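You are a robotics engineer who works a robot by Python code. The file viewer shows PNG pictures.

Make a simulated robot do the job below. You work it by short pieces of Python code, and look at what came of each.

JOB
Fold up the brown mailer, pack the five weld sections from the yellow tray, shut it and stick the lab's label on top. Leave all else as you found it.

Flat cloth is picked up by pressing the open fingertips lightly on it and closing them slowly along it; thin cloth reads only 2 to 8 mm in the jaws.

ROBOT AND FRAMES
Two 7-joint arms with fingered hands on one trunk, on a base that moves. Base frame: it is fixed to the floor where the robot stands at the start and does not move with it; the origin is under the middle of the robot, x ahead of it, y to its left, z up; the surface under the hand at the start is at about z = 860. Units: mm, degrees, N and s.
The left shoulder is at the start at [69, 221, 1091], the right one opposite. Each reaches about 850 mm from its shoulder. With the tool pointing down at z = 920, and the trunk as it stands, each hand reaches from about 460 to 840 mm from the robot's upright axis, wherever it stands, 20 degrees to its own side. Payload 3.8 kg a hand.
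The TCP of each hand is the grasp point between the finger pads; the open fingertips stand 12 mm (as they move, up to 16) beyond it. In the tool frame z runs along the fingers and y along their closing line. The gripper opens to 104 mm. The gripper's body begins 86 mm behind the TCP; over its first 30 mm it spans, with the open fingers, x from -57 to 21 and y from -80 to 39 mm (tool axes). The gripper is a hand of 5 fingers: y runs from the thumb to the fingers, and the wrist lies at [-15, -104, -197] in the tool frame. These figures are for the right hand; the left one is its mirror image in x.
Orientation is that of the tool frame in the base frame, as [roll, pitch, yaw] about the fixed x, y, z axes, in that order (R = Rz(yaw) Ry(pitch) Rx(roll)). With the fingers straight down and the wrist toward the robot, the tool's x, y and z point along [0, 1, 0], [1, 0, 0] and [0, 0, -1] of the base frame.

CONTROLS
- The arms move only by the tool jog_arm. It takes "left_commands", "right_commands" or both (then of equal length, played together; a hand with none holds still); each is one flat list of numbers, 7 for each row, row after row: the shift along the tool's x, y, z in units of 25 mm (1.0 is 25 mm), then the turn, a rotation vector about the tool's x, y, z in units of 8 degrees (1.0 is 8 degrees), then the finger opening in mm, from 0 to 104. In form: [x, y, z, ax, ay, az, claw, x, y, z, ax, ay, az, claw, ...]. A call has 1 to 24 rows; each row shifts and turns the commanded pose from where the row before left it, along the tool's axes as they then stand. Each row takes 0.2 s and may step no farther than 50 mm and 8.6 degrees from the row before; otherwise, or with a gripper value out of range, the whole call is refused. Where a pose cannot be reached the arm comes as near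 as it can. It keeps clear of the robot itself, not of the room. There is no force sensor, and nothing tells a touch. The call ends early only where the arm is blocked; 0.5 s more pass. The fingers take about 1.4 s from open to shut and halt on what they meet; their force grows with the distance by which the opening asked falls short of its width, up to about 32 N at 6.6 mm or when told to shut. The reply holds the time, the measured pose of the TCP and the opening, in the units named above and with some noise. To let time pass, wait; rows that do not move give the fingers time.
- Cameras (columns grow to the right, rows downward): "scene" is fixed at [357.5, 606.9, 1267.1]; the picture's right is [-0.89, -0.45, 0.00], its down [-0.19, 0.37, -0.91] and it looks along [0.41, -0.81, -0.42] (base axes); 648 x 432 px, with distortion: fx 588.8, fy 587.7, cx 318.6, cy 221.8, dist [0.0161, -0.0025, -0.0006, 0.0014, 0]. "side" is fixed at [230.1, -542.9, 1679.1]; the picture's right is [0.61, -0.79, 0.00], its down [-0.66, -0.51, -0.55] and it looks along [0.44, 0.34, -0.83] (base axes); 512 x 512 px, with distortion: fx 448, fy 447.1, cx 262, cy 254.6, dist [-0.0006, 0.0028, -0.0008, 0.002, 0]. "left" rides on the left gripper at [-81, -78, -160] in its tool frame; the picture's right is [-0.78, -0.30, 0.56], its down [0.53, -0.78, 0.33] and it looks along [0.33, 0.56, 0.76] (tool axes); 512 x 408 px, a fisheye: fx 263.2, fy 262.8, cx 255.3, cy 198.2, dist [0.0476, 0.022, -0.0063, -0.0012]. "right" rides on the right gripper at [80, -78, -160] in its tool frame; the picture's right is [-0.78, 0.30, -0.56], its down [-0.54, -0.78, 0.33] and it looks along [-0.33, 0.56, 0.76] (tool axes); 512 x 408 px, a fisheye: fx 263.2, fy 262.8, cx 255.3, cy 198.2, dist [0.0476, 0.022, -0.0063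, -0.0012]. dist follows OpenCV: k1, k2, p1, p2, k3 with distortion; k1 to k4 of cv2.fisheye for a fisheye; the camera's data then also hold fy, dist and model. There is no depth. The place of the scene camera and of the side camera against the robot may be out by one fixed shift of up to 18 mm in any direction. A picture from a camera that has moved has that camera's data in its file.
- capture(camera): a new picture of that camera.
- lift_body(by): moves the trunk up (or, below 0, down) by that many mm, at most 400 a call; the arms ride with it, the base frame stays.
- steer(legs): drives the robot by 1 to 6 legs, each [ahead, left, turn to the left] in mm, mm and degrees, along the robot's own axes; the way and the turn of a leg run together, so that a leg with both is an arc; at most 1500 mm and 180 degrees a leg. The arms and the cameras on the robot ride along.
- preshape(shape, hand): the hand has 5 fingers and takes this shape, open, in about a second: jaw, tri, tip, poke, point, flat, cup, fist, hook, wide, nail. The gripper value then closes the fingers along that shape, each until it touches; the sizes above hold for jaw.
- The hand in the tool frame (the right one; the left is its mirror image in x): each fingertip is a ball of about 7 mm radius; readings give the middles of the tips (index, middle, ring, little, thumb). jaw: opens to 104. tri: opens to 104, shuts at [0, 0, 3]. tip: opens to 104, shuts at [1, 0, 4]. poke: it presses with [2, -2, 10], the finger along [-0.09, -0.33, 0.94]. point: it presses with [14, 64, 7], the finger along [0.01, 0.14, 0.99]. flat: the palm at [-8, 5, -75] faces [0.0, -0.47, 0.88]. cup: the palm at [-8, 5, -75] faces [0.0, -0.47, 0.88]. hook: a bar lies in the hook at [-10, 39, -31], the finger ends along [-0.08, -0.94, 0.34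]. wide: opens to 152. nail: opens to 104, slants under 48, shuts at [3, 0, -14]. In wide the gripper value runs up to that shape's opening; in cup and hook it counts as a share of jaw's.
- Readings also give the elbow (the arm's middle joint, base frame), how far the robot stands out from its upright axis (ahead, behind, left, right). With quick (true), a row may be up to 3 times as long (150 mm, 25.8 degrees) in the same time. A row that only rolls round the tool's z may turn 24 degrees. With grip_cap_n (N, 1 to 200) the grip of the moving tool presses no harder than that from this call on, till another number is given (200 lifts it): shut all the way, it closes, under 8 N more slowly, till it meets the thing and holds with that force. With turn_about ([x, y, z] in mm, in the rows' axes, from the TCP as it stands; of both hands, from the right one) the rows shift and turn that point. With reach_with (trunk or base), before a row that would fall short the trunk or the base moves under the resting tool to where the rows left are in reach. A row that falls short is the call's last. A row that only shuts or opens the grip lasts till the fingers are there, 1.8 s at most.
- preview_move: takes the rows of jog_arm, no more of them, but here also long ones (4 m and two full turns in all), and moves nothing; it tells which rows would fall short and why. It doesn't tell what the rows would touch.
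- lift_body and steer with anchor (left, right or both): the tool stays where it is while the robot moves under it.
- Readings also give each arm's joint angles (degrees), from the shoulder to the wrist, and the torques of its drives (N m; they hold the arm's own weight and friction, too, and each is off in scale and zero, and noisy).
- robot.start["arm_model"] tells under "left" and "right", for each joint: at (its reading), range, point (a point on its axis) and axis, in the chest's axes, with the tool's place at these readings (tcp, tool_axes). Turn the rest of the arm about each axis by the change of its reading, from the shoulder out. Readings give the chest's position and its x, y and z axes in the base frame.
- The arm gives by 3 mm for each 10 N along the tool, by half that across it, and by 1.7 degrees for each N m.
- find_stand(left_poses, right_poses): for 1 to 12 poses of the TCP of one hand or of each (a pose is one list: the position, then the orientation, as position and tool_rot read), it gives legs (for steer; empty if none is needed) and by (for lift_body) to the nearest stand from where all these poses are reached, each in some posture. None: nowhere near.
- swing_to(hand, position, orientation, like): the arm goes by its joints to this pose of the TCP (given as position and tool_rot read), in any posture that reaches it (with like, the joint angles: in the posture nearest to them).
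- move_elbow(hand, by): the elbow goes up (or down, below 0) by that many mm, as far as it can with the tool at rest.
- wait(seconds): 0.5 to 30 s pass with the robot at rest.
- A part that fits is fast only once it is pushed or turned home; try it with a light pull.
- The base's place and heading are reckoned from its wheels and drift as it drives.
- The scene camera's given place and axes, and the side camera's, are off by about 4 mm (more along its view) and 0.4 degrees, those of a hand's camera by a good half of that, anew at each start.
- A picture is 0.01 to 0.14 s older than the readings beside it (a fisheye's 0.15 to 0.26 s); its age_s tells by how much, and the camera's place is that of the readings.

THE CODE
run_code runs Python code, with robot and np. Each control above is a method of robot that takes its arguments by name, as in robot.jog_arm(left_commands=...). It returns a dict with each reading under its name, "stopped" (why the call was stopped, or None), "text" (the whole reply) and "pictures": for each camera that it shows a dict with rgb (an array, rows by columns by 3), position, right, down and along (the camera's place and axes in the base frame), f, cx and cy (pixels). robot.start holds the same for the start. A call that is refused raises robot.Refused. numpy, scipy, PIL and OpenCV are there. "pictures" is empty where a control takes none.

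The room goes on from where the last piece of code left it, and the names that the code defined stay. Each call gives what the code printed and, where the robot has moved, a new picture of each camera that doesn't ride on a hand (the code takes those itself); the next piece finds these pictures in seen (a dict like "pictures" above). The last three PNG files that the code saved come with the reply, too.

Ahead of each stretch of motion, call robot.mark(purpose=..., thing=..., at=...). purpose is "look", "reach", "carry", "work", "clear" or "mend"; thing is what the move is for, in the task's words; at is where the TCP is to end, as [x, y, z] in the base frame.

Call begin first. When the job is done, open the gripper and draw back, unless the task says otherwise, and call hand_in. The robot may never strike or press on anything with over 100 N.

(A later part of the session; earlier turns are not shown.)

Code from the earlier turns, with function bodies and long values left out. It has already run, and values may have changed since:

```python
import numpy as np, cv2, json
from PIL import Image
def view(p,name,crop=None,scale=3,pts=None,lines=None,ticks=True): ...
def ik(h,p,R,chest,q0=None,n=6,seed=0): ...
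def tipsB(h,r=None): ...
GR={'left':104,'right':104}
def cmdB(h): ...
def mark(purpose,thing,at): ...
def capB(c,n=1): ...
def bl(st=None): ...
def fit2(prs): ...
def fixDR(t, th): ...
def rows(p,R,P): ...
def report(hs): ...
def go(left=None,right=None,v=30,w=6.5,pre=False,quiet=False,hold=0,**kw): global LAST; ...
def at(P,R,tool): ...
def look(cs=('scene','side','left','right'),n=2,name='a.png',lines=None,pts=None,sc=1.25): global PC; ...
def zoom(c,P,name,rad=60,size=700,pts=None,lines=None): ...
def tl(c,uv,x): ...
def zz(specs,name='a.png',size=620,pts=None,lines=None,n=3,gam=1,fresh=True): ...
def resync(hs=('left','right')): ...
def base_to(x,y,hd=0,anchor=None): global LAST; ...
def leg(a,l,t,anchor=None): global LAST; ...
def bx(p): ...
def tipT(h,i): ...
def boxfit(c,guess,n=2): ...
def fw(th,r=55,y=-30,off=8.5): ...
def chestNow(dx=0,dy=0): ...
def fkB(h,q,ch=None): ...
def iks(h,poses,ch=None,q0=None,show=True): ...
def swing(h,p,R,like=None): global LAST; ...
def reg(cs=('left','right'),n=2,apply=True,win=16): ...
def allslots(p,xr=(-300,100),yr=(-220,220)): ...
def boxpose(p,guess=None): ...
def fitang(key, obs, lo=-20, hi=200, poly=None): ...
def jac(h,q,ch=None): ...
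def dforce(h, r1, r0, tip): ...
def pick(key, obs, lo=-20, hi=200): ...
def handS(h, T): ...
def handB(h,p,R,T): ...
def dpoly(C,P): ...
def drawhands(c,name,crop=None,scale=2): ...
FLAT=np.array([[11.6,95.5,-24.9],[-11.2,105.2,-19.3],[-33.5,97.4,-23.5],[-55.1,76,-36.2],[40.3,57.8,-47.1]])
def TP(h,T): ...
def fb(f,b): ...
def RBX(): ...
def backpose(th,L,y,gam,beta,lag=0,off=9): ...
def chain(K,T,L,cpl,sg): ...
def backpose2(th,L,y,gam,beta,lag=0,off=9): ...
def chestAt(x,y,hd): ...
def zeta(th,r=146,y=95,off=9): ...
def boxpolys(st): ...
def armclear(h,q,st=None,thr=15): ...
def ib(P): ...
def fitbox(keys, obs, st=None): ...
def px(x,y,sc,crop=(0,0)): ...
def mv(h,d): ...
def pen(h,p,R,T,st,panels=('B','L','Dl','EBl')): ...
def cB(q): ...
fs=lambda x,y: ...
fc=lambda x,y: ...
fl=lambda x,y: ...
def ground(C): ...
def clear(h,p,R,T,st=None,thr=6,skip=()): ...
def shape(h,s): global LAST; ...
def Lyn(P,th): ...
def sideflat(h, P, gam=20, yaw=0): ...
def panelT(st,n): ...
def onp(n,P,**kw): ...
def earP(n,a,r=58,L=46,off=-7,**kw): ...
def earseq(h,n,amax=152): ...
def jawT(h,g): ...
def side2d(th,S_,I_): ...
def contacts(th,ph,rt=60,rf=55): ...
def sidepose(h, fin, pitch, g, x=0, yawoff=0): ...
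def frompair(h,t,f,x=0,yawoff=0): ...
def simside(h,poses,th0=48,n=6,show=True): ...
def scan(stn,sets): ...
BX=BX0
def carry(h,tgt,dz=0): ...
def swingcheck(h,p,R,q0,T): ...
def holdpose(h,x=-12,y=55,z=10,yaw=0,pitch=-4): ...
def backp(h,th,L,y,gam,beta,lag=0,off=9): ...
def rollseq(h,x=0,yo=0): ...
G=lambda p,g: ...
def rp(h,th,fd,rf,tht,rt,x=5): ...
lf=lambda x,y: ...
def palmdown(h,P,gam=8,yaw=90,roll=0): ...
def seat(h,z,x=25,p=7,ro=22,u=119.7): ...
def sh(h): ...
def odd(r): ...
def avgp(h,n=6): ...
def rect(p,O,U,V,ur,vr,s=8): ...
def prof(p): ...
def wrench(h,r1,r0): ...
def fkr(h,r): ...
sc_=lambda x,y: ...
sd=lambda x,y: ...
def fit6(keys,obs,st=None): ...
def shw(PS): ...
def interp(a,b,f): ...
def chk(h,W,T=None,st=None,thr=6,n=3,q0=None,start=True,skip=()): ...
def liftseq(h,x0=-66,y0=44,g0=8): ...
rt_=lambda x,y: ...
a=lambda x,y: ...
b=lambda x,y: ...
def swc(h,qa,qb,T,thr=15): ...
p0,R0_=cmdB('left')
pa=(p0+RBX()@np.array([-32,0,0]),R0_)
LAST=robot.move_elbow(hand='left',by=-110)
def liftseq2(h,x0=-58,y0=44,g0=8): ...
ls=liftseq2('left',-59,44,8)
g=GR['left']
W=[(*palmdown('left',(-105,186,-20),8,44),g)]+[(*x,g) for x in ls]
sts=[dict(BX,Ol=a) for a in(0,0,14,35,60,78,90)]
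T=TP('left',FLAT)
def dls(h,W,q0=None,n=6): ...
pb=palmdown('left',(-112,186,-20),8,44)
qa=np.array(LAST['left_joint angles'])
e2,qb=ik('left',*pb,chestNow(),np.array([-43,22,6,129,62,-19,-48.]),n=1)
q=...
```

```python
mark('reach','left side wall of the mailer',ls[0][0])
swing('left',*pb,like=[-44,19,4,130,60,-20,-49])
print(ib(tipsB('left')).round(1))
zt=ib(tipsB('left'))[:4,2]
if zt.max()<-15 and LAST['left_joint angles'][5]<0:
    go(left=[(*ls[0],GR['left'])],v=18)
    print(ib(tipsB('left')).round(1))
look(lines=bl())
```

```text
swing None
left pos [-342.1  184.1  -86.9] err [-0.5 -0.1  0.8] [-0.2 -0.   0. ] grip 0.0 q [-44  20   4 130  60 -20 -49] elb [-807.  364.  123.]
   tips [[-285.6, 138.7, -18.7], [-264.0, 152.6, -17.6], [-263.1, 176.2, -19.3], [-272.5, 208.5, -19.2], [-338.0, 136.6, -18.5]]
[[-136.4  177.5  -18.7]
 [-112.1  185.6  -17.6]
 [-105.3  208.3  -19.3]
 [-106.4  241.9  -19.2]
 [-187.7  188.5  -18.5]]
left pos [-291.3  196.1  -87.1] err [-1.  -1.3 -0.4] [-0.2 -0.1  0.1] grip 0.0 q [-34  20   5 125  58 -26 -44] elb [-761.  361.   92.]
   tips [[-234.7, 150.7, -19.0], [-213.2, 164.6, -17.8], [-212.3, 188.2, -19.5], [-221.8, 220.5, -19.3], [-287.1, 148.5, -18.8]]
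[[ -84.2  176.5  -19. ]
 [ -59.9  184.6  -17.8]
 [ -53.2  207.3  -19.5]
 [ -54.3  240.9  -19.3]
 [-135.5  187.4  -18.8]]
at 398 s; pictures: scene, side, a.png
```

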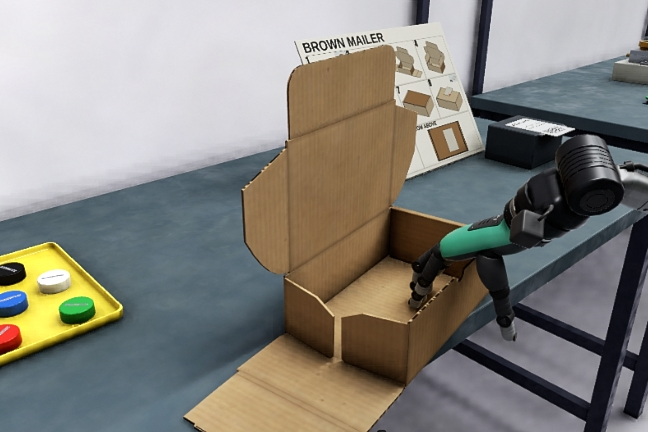

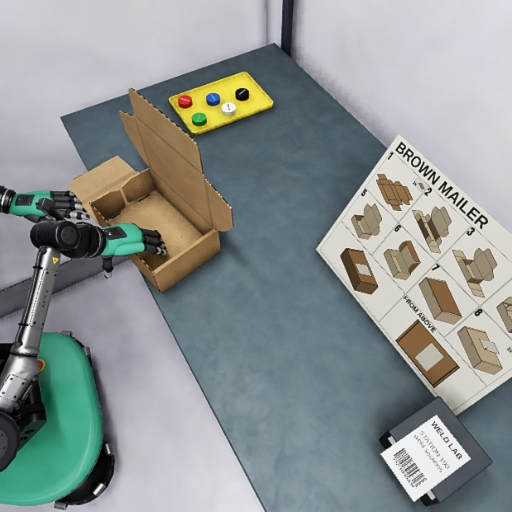

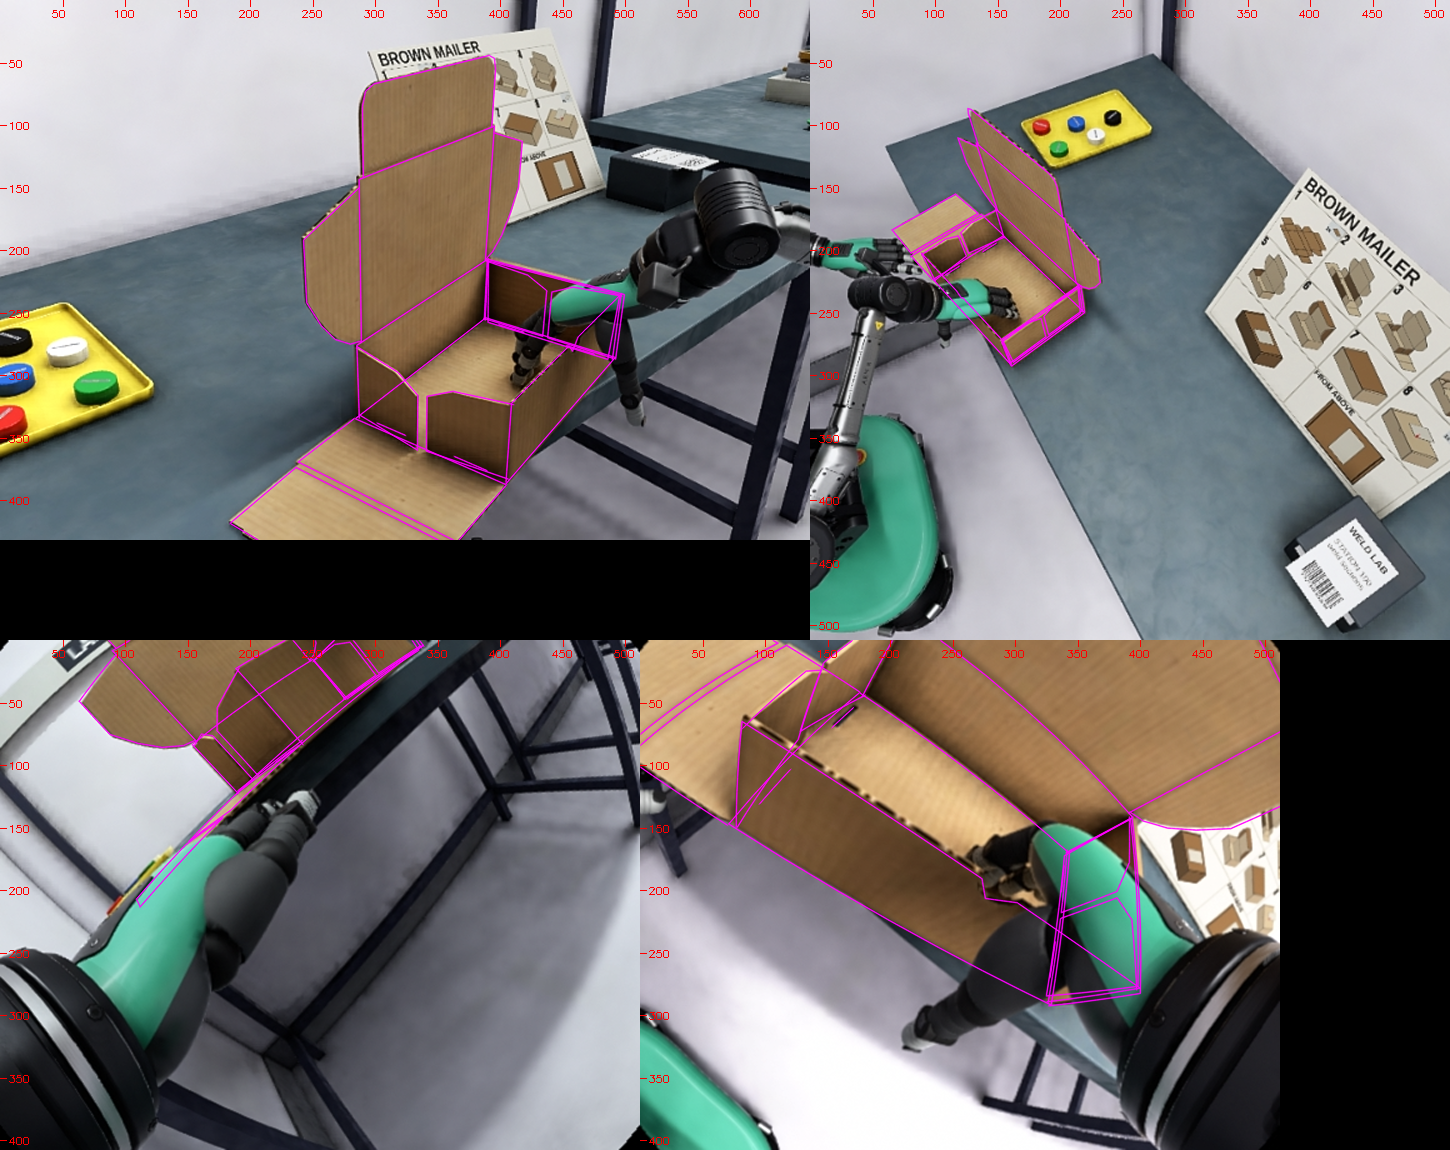

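```python
g=GR['left']
mark('work','left side wall of the mailer',ls[4][0])
go(left=[(*x,g) for x in ls[1:5]],v=13,w=5)
print(ib(tipsB('left')).round(1))
look(lines=bl(dict(BX,Ol=76)))
```

```text
left pos [-246.5  210.4   19.2] err [-1.1 -0.1  0.1] [ 0.2 -0.  -0.2] grip 0.0 q [ -2  45   5 120  79 -67 -40] elb [-600.  456.  114.]
   tips [[-215.4, 127.5, 64.5], [-189.8, 128.0, 60.5], [-176.5, 147.4, 63.8], [-166.8, 178.8, 70.9], [-260.0, 152.0, 77.1]]
[[ -71.2  149.2   64.5]
 [ -46.3  143.3   60.5]
 [ -28.6  158.8   63.8]
 [ -11.4  186.8   70.9]
 [-108.4  184.    77.1]]
at 401 s; pictures: scene, side, a.png
```

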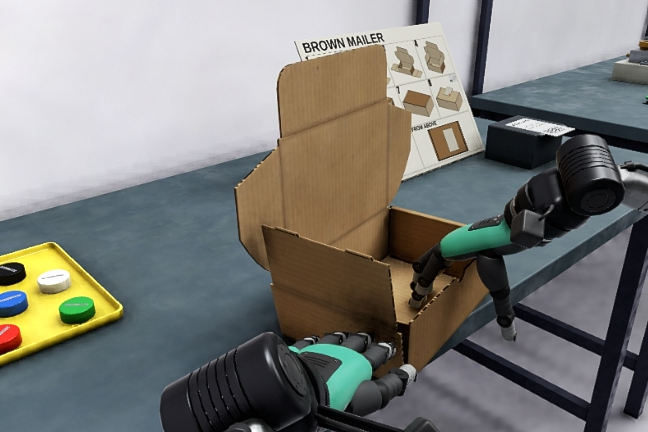

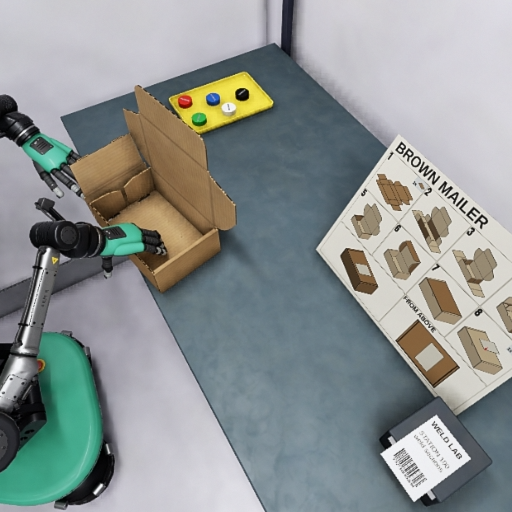

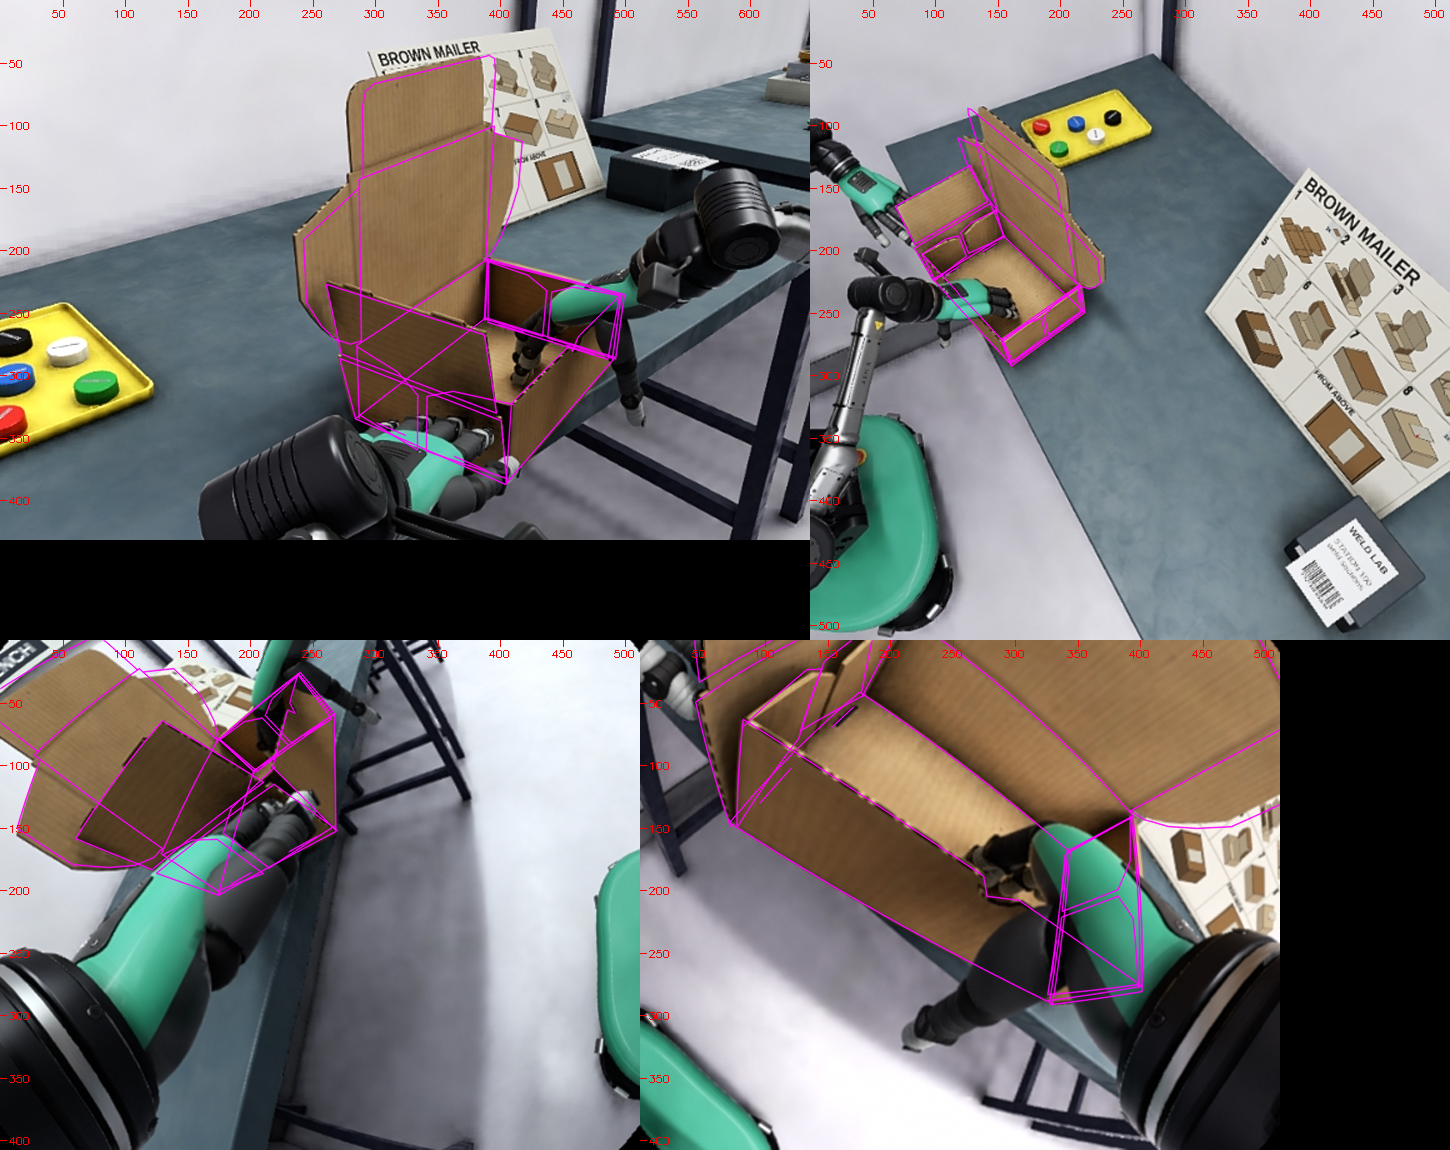

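```python
st=dict(BX,Ol=76,EFl=90,EBl=90,L=-3)
zz([('right',bx((0,119,40)),110),('side',bx((0,119,50)),130)],size=700,gam=.8)
zz([('right',bx((0,119,40)),110),('side',bx((0,119,50)),130)],name='b.png',size=700,gam=.8,lines=bl(st),fresh=False)
```

```text
at 403 s; pictures: a.png, b.png
```

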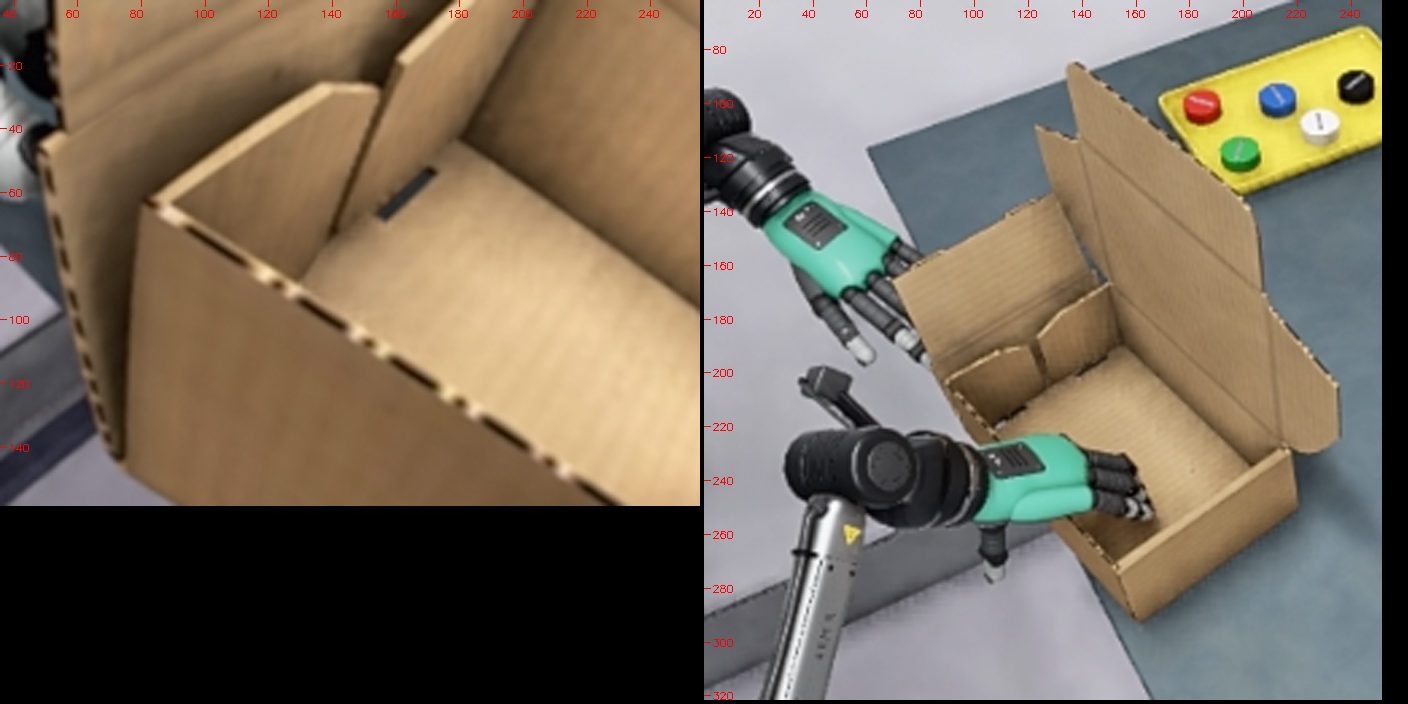

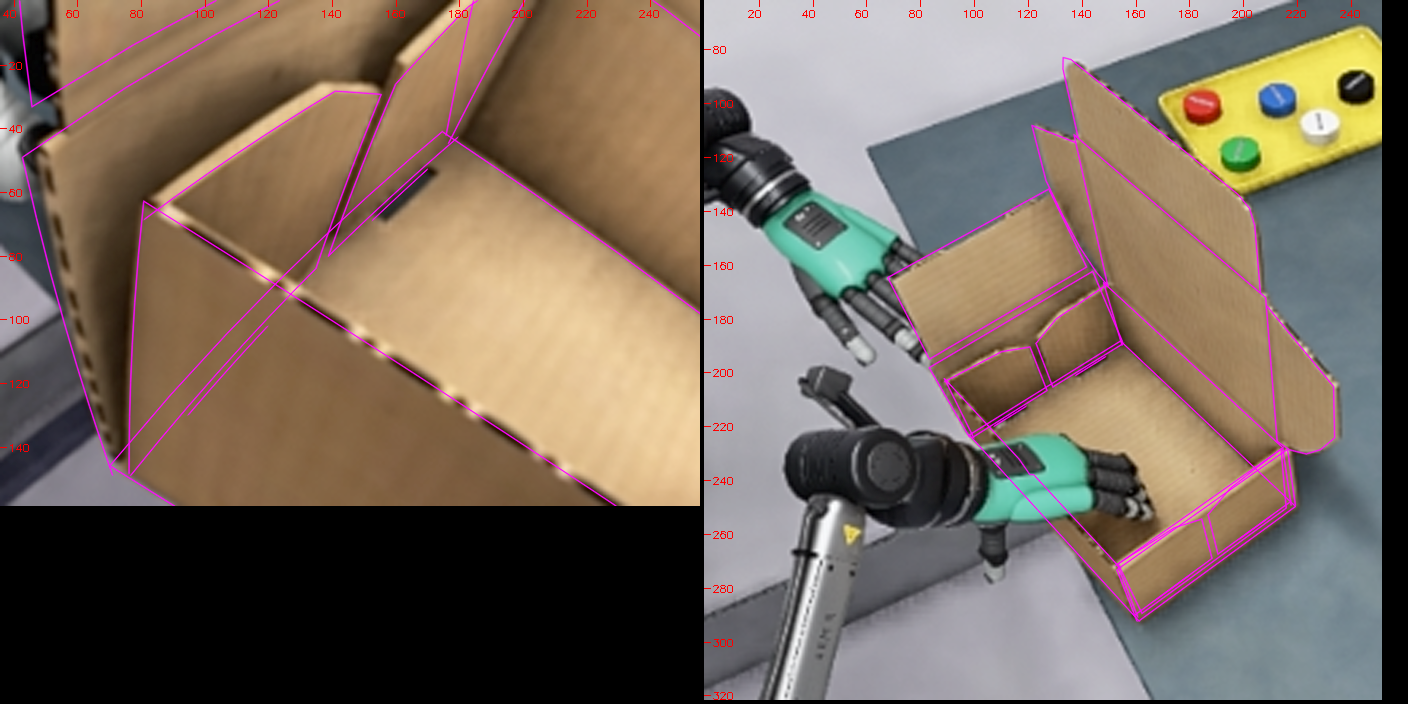

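```python
h='left';BX.update(EFl=89,EBl=88,L=-3);g=GR[h]
rel=[palmdown(h,onp('Ol',(-40,186,-7),Ol=70),20,82),palmdown(h,onp('Ol',(-34,190,-7),Ol=44),10,86),palmdown(h,(-18,255,84),0,88)]
rs=rollseq(h,5);rs[0]=sidepose(h,(236,73),42,62,5);pre=sidepose(h,(268,72),40,60,5)
out=(rs[0][0]+RBX()@np.array([0,48,14]),rs[0][1])
W=[(*ls[5],g)]+[(*x,g) for x in rel]+[(*out,g)]
q=chk(h,W,T=TP(h,FLAT),st=[dict(BX,Ol=a) for a in(88,70,42,41,41)])
print(clear(h,*out,jawT(h,104),dict(BX,Ol=41),15))
for w in [(*out,104),pre]+rs:
    e,q=ik(h,w[0],w[1],chestNow(),q,n=1);t=ib(w[0]+jawT(h,w[2])@w[1].T);print(round(e,1),q.round().astype(int).tolist(),'mid',t[1].round(),'th',t[4].round(),round(w[2]),armclear(h,q,None,15))
go(left=W+[pre]+rs,pre=True)
```

```text
0 e0 [5, 45, 0, 117, 80, -70, -42] ['0.7:middle3/Ol:2', '1.0:middle3/Ol:-2 middle3/EFl:3 index3/Ol:4']
1 e0 [1, 43, 5, 112, 87, -69, -53] ['0.3:index3/Ol:-8 middle3/Ol:-7 ring3/Ol:-4 middle2/Ol:-1 middle2/Il:2 middle3/Il:2 index3/Il:2', '0.7:middle3/Ol:-7 index3/Ol:-2 ring3/Ol:3', '1.0:middle3/Ol:-0']
2 e0 [1, 38, 7, 99, 98, -73, -73] ['0.3:index2/Il:-9 middle2/Il:-8 index3/Il:-8 ring2/Il:-8 ring3/Il:-8 ring3/Ol:-5 middle2/Ol:-4 ', '0.7:middle3/Ol:-8 index3/Ol:-7 ring3/Ol:-5 middle2/Il:-3 middle3/Il:-3 middle2/Ol:-1 index3/Il', '1.0:middle3/Ol:-2 index3/Ol:4 ring3/Ol:4 middle3/Il:5']
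3 e0 [4, 39, 16, 86, 111, -85, -84] ['0.3:middle3/Il:3']
4 e0 [13, 40, 14, 83, 115, -88, -79] ['0.3:middle3/Il:1']

0.0 [13, 40, 14, 83, 115, -88, -79] mid [  5. 270. 103.] th [ -6. 359.  26.] 104 
0.0 [14, 39, 12, 84, 113, -86, -79] mid [  5. 268.  72.] th [ -6. 328.  28.] 60 
0.0 [15, 36, 9, 85, 112, -83, -78] mid [  5. 236.  73.] th [ -6. 296.  25.] 62 
0.0 [18, 32, 7, 90, 112, -78, -73] mid [  5. 181. 124.] th [ -6. 238.  67.] 66 
0.0 [21, 28, 2, 91, 109, -74, -71] mid [  5. 130. 130.] th [ -6. 185.  71.] 66 
0.0 [22, 26, -1, 90, 106, -71, -71] mid [  5. 102. 113.] th [ -6. 155.  61.] 59 
0.0 [31, 31, -11, 95, 89, -72, -55] mid [ 5. 80. 97.] th [ -6. 145.  65.] 59 
0.0 [42, 31, -22, 94, 75, -80, -42] mid [ 5. 69. 74.] th [ -6. 139.  65.] 56 
0.0 [47, 29, -29, 91, 69, -86, -37] mid [ 5. 72. 55.] th [ -6. 135.  59.] 49 
0.0 [50, 28, -33, 89, 65, -89, -36] mid [ 5. 84. 41.] th [ -6. 134.  51.] 36 
0.0 [52, 28, -35, 88, 63, -91, -35] mid [ 5. 95. 36.] th [ -6. 132.  46.] 23 
0.0 [52, 28, -36, 88, 63, -91, -35] mid [  5. 103.  35.] th [ -6. 131.  43.] 14 
28 rows; every row is in reach
left fingertips at the last pose, as now bent (base frame): [[549.0, 40.0, 908.0], [570.0, 28.0, 901.0], [592.0, 33.0, 907.0], [618.0, 47.0, 923.0], [526.0, 77.0, 937.0]]
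at 405 s; pictures: scene, side
```

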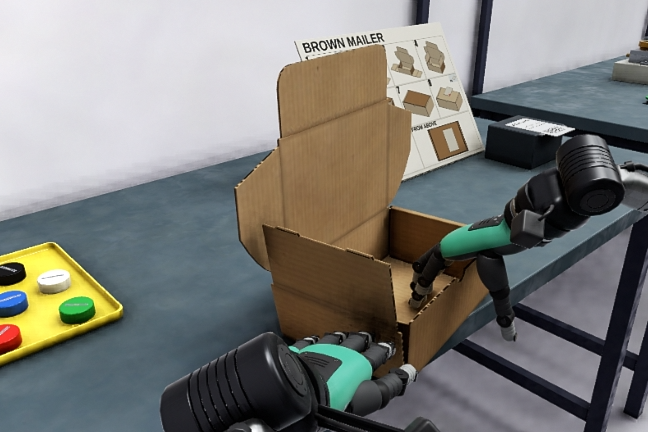

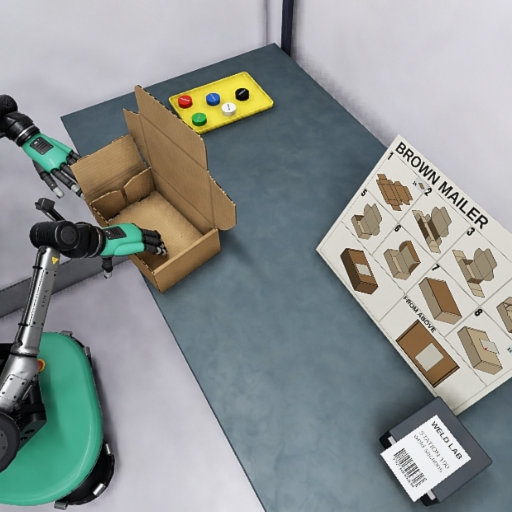

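```python
rel[2]=palmdown(h,(-18,266,84),0,88);out=(rs[0][0]+RBX()@np.array([0,58,14]),rs[0][1])
mark('work','left side wall of the mailer',ls[5][0])
go(left=[(*ls[5],g)],v=10,w=5,hold=1);print(ib(tipsB(h)).round(1))
p1={c:capB(c,1) for c in('scene','right')}
mark('reach','left side wall of the mailer',out[0])
go(left=[(*x,g) for x in rel]+[(*out,g)],v=24,w=6.5)
look(lines=bl(dict(BX,Ol=41)))
Image.fromarray(np.concatenate([view(p1['scene'],None,(200,150,520,420),2.5,lines=bl(dict(BX,Ol=90)))[:670],view(p1['right'],None,(20,0,260,225),3)[:670]],1)).save('b.png')
```

```text
left pos [-234.3  203.9   25.4] err [0.4 1.  1.4] [-0.2 -0.1 -0.1] grip 0.0 q [  5  46   0 117  80 -70 -42] elb [-578.  452.  114.]
   tips [[-208.7, 118.6, 69.8], [-183.8, 117.3, 66.2], [-168.5, 135.8, 69.1], [-156.7, 166.5, 76.3], [-251.5, 146.0, 82.9]]
[[ -66.9  138.9   69.8]
 [ -43.2  131.4   66.2]
 [ -23.7  145.6   69.1]
 [  -4.7  172.3   76.3]
 [-101.6  176.1   82.9]]
left pos [-197.2  316.2   67.3] err [-0.8  0.4  0.6] [ 0.  -0.4 -0.1] grip 0.0 q [ 13  41  15  82 116 -89 -80] elb [-548.  442.  110.]
   tips [[-195.7, 260.5, 149.8], [-170.7, 255.1, 152.0], [-153.1, 270.3, 149.9], [-136.2, 298.9, 144.8], [-233.2, 295.8, 139.6]]
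at 409 s; pictures: scene, side, a.png, b.png
```

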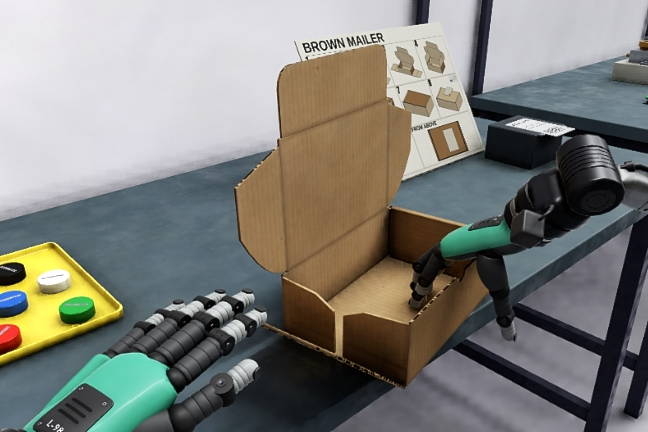

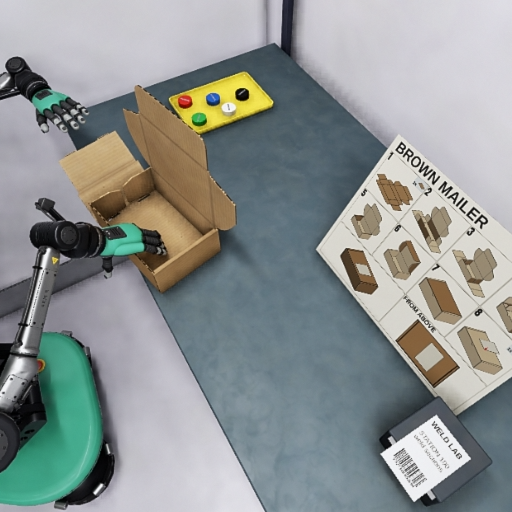

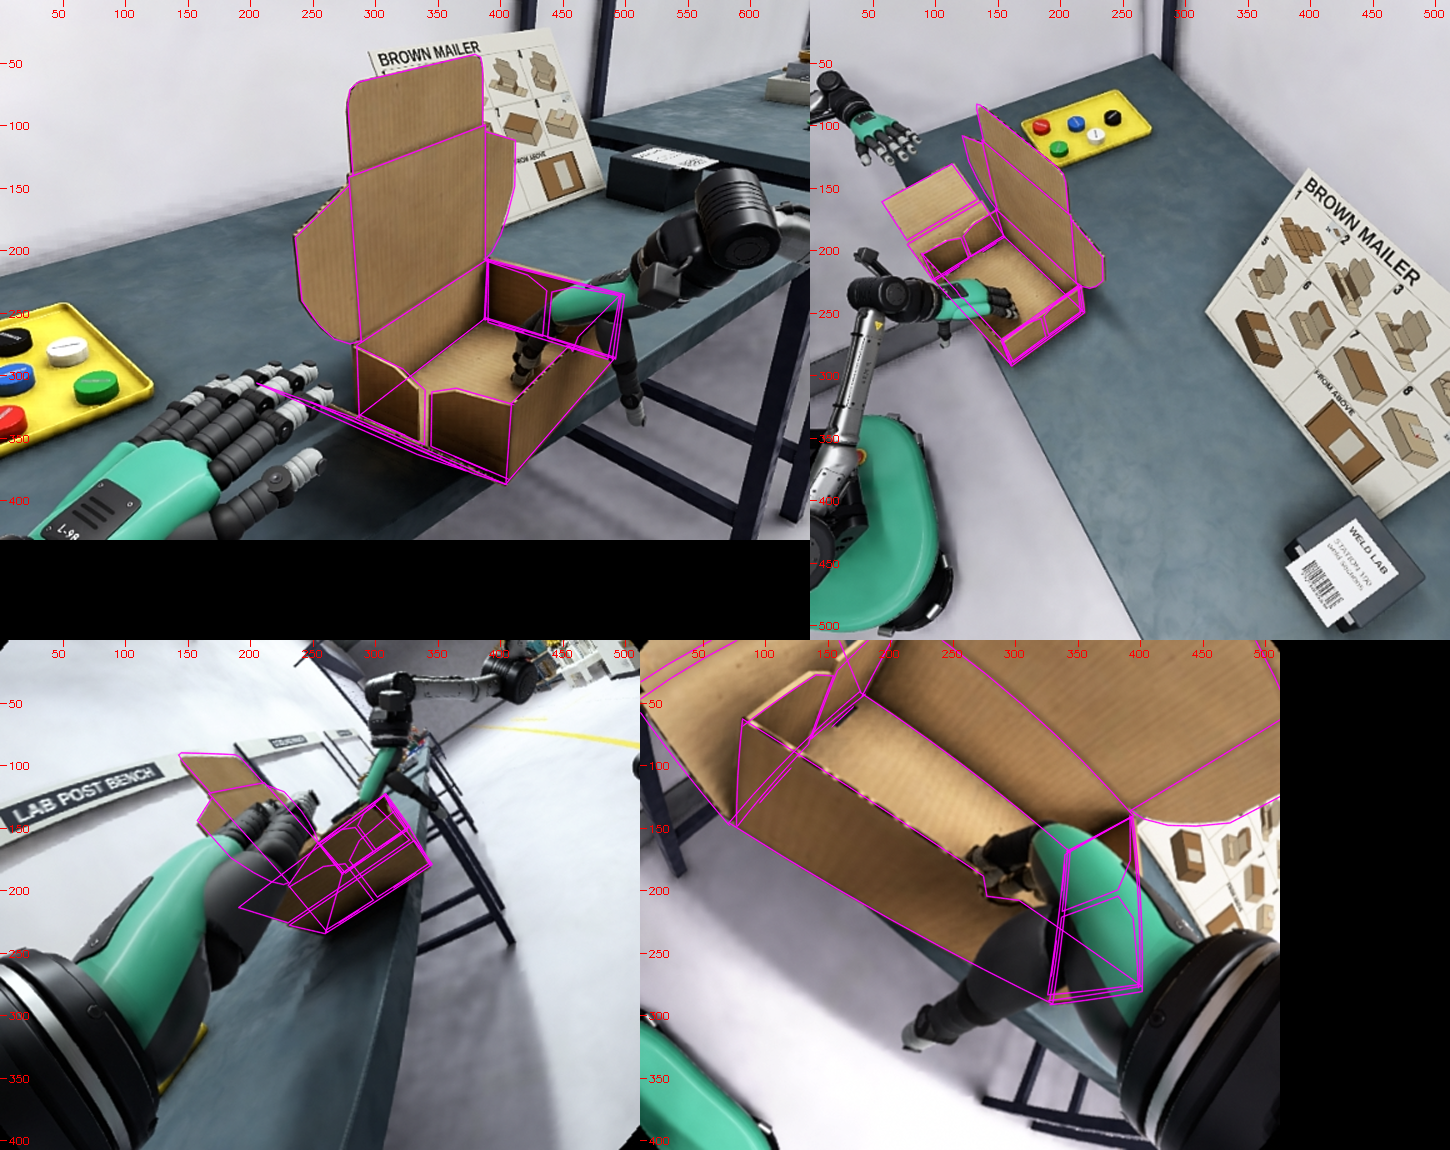

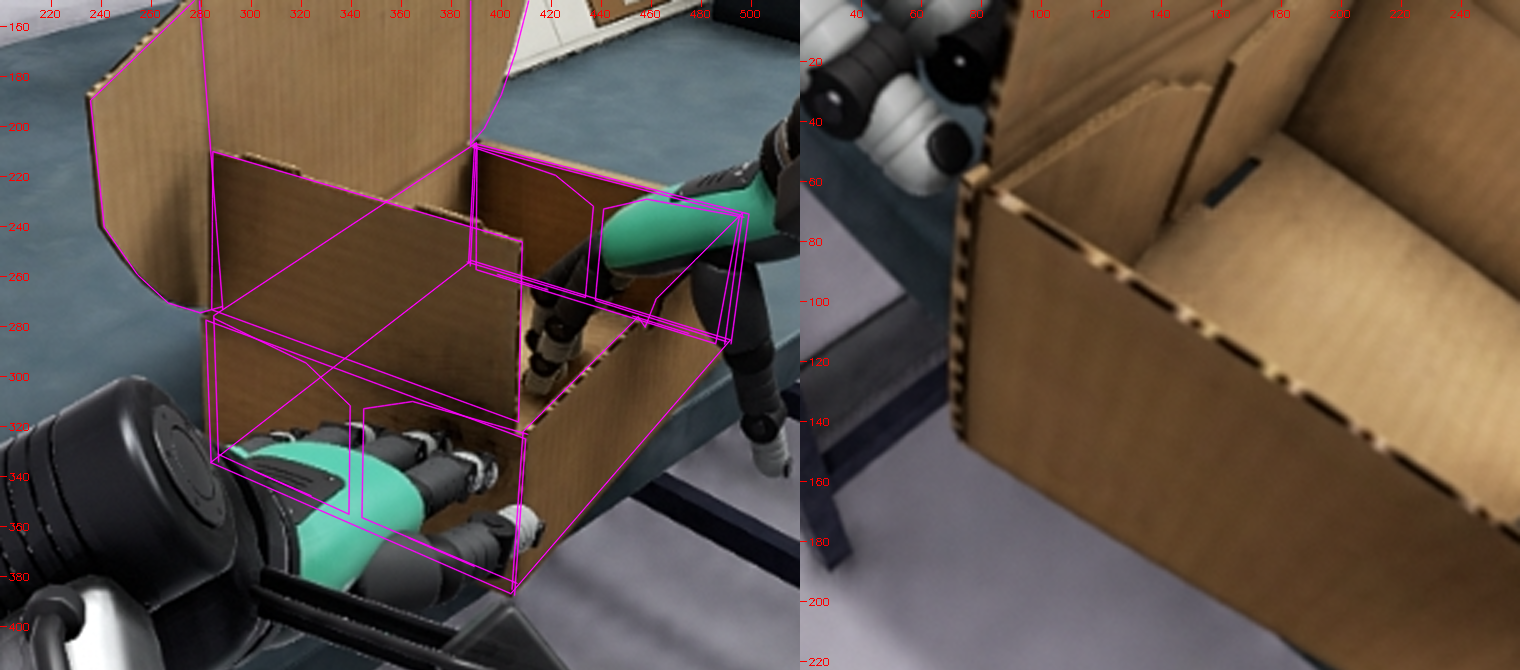

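```python
mark('reach','left side wall of the mailer',rs[0][0])
shape(h,'jaw')
go(left=[pre,rs[0]],v=22,quiet=True)
mark('work','left side wall of the mailer',rs[3][0])
go(left=rs[1:4],v=14,w=5)
print(ib(tipsB(h)).round(1));report(['right'])
look(lines=bl(dict(BX,Ol=90,Sl=25,Il=25)))
```

```text
left pos [-148.3  128.3   90. ] err [-0.3  1.3  0.3] [-0.4 -0.4  0. ] grip 58.0 q [ 22  26  -2  90 107 -71 -72] elb [-509.  366.   76.]
   tips [[-147.1, 100.0, 115.3], [-130.9, 104.6, 116.1], [-116.7, 110.8, 118.1], [-102.6, 123.1, 128.8], [-154.2, 149.8, 59.7]]
[[-11.9 105.6 115.3]
 [  5.  106.  116.1]
 [ 20.3 108.5 118.1]
 [ 36.9 116.9 128.8]
 [ -6.4 155.6  59.7]]
right pos [-177.9  -37.    13.8] err [ 4.   2.7 12.7] [ 0.8 -4.4 -0.2] grip 101.9 q [ 45  26 -52 107  24 -80  39] elb [-485. -317.  120.]
   tips [[-122.0, -19.5, 11.3], [-117.8, -35.8, 10.4], [-112.8, -52.3, 14.4], [-114.0, -66.4, 33.1], [-235.3, -48.8, 11.3]]
at 415 s; pictures: scene, side, a.png
```

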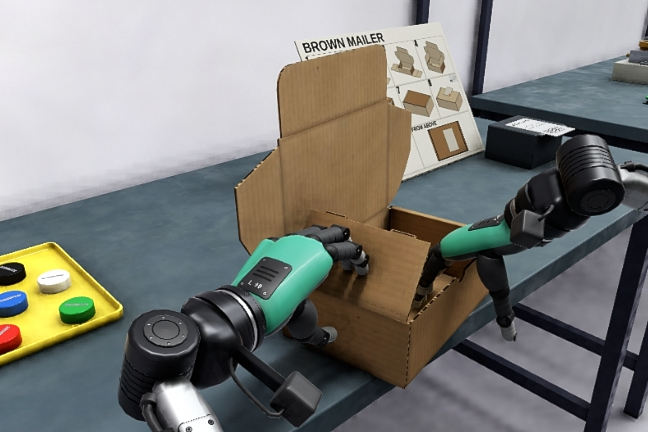

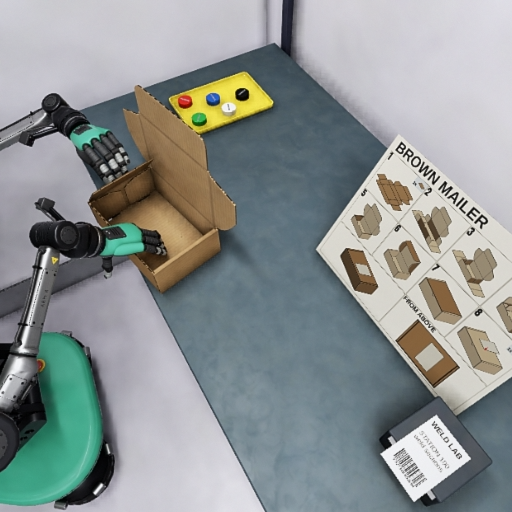

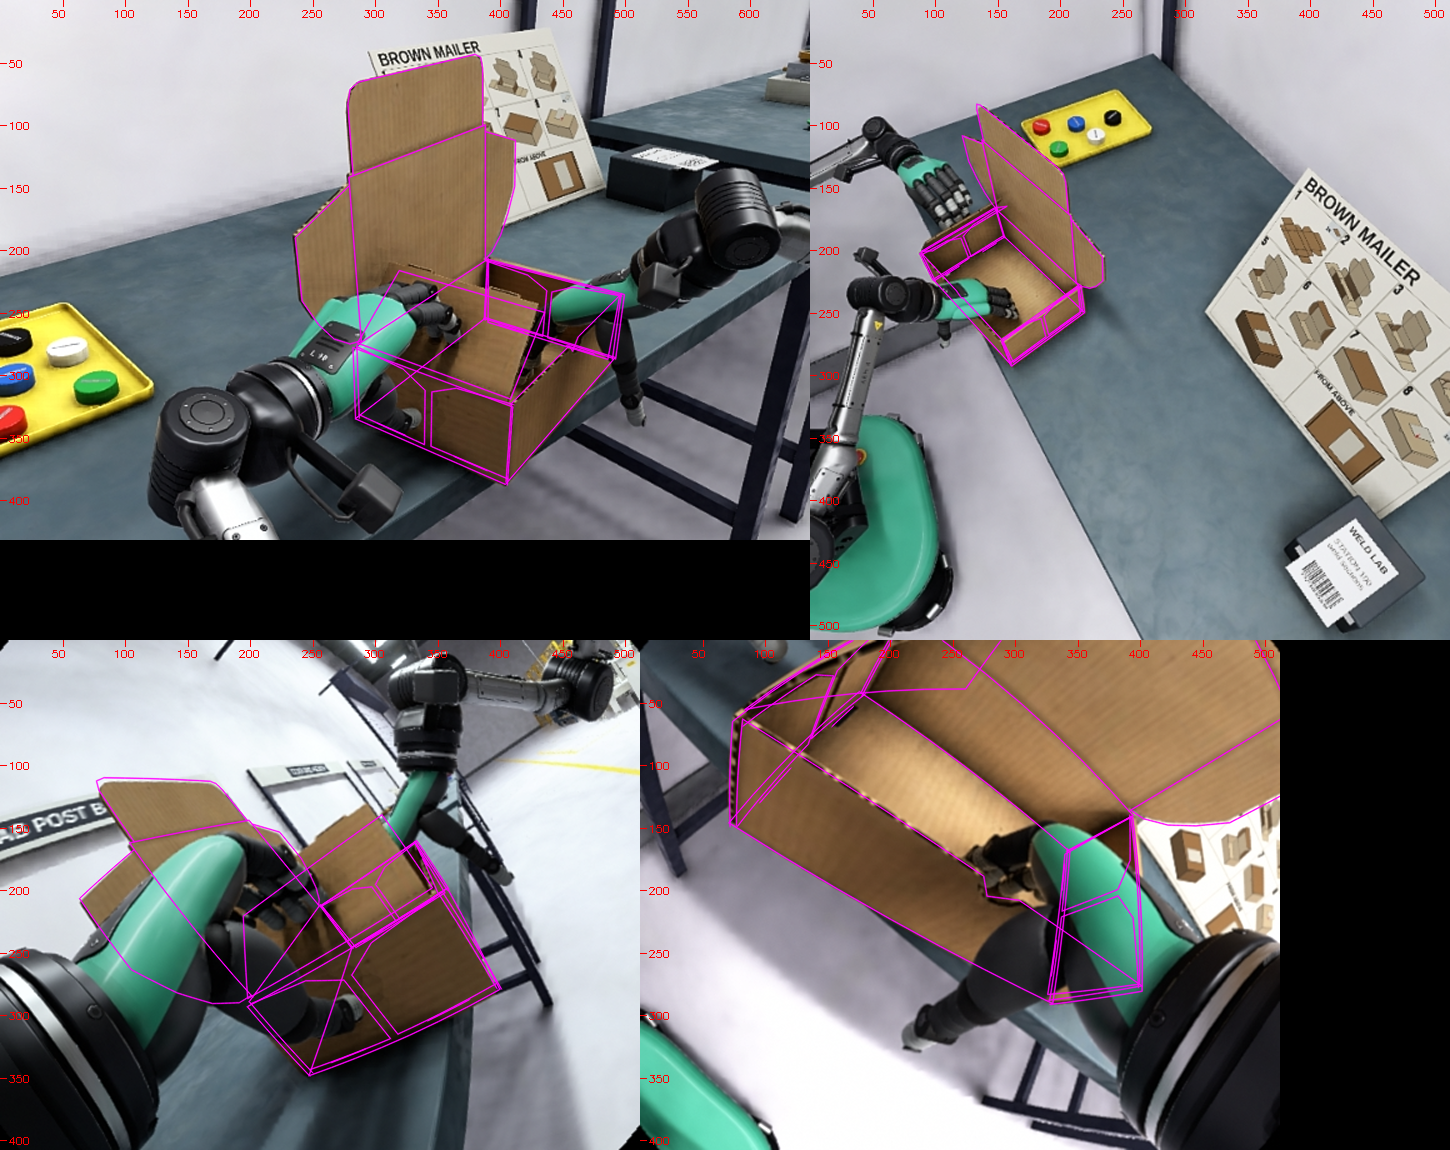

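```python
seq=[rp(h,89,152,44,80,60),rp(h,88,172,41,84,60),rp(h,86,190,38,85,59)]
for w in seq+[rp(h,86,214,36,87,56),rp(h,89,232,46,90,52),rp(h,90,252,46,91,44)]:
    t=ib(w[0]+jawT(h,w[2])@w[1].T);print('mid',t[1].round(),'th',t[4].round(),round(w[2]),'pitch',round(np.degrees(np.arcsin(w[1][2,1]))))
mark('work','left side wall of the mailer',seq[-1][0])
go(left=seq,v=9,w=4.5)
print(ib(tipsB(h)).round(1))
st=dict(BX,Ol=89,Sl=48,Il=48)
zz([('right',bx((0,100,50)),130),('side',bx((0,100,50)),130),('scene',bx((0,100,50)),130),('left',bx((-20,100,50)),130)],size=620,gam=.8,lines=bl(st))
```

```text
mid [  5.  86. 112.] th [ -6. 146.  62.] 64 pitch 43
mid [ 5. 82. 98.] th [ -6. 141.  64.] 54 pitch 33
mid [ 5. 85. 84.] th [ -6. 139.  63.] 44 pitch 25
mid [ 5. 88. 68.] th [ -6. 136.  61.] 34 pitch 14
mid [ 5. 83. 50.] th [ -6. 132.  57.] 35 pitch -4
mid [ 5. 94. 38.] th [ -6. 131.  49.] 23 pitch -11
left pos [-143.1  109.3   79.9] err [ 0.4 -0.2  1.6] [ 0.2 -0.1  0.1] grip 46.0 q [ 34  34 -16  95  89 -71 -52] elb [-470.  388.  112.]
   tips [[-141.7, 79.9, 89.1], [-126.0, 85.4, 88.3], [-109.7, 89.5, 93.0], [-95.5, 97.1, 104.5], [-150.4, 137.2, 62.9]]
[[-11.6  84.8  89.1]
 [  4.9  86.2  88.3]
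 [ 21.6  86.1  93. ]
 [ 37.3  90.  104.5]
 [ -5.8 142.4  62.9]]
at 417 s; pictures: scene, side, a.png
```

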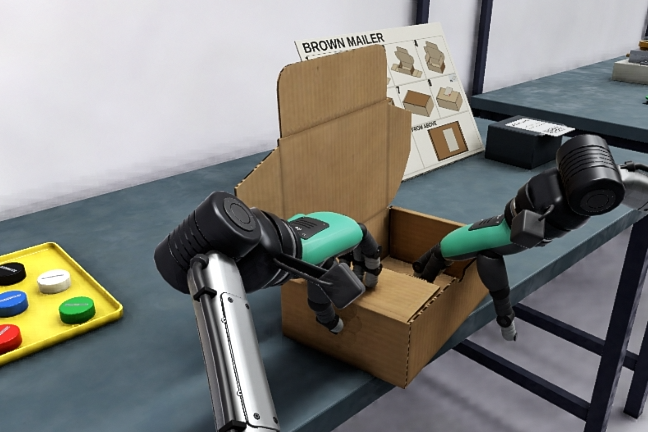

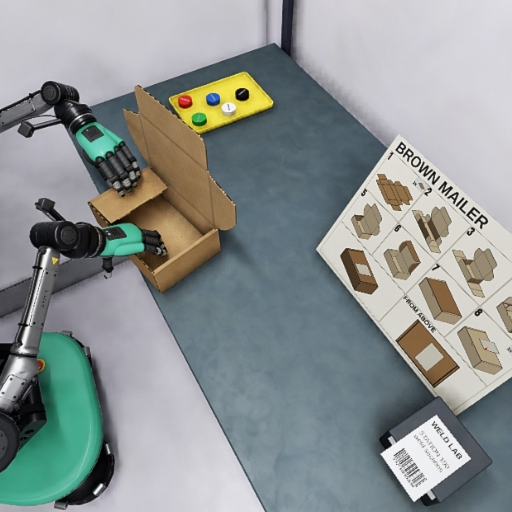

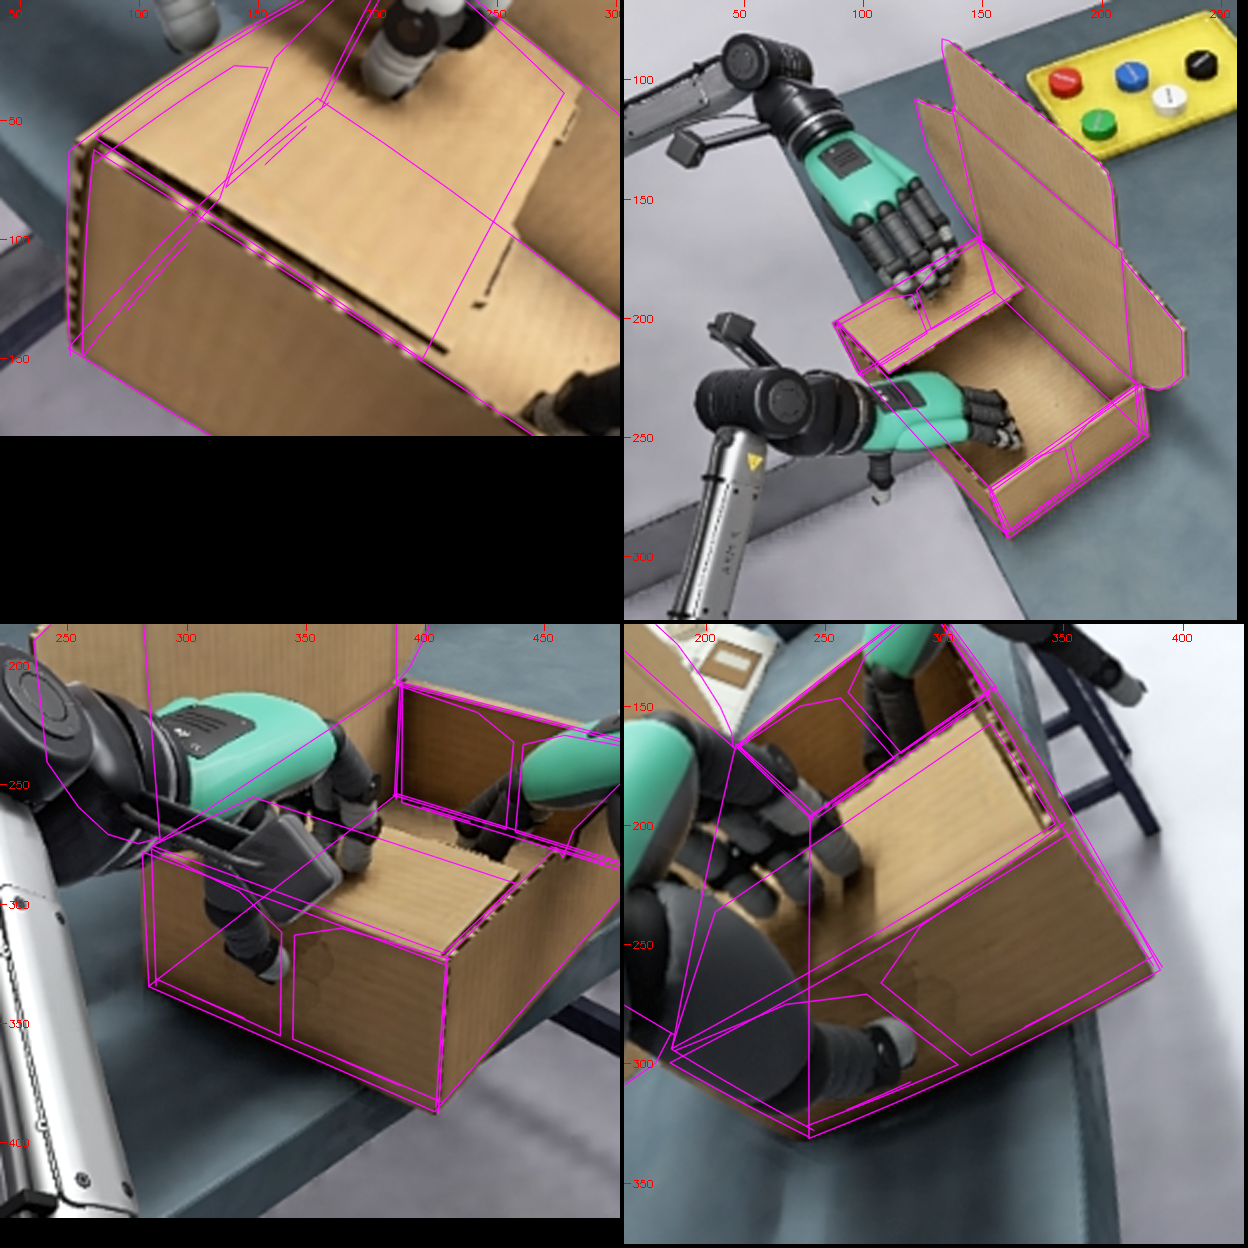

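```python
seq=[rp(h,86,212,35,87,56),rp(h,88,232,44,90,52),rp(h,90,250,46,91,44)]
mark('work','left side wall of the mailer',seq[-1][0])
go(left=seq,v=8,w=4.5,grip_cap_n=22)
print(ib(tipsB(h)).round(1));report(['right'])
st=dict(BX,Ol=90,Sl=75,Il=80)
zz([('right',bx((0,100,50)),130),('side',bx((0,100,50)),110),('scene',bx((0,100,50)),130),('left',bx((-20,100,50)),130)],size=620,gam=.8)
zz([('right',bx((0,100,50)),130),('side',bx((0,100,50)),110),('scene',bx((0,100,50)),130),('left',bx((-20,100,50)),130)],name='b.png',size=620,gam=.8,lines=bl(st),fresh=False)
```

```text
left pos [-142.9  108.4   56.1] err [-0.2  1.7  7.7] [ 0.  -0.5  0.5] grip 24.5 q [ 54  30 -38  89  66 -88 -33] elb [-401.  358.  163.]
   tips [[-145.0, 91.8, 51.1], [-128.5, 94.4, 51.1], [-112.7, 97.7, 53.8], [-97.4, 98.1, 64.8], [-146.6, 121.4, 57.3]]
[[-11.9  97.1  51.1]
 [  4.7  95.5  51.1]
 [ 20.8  94.8  53.8]
 [ 35.8  91.4  64.8]
 [ -6.1 126.2  57.3]]
right pos [-179.4  -37.6   14. ] err [ 2.6  2.1 12.9] [ 0.7 -4.4 -0.2] grip 101.9 q [ 45  26 -52 107  24 -80  39] elb [-483. -315.  120.]
   tips [[-123.5, -20.1, 11.5], [-118.0, -36.1, 11.1], [-114.2, -52.9, 14.6], [-115.5, -67.0, 33.3], [-237.6, -50.2, 11.7]]
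at 419 s; pictures: scene, side, a.png, b.png
```

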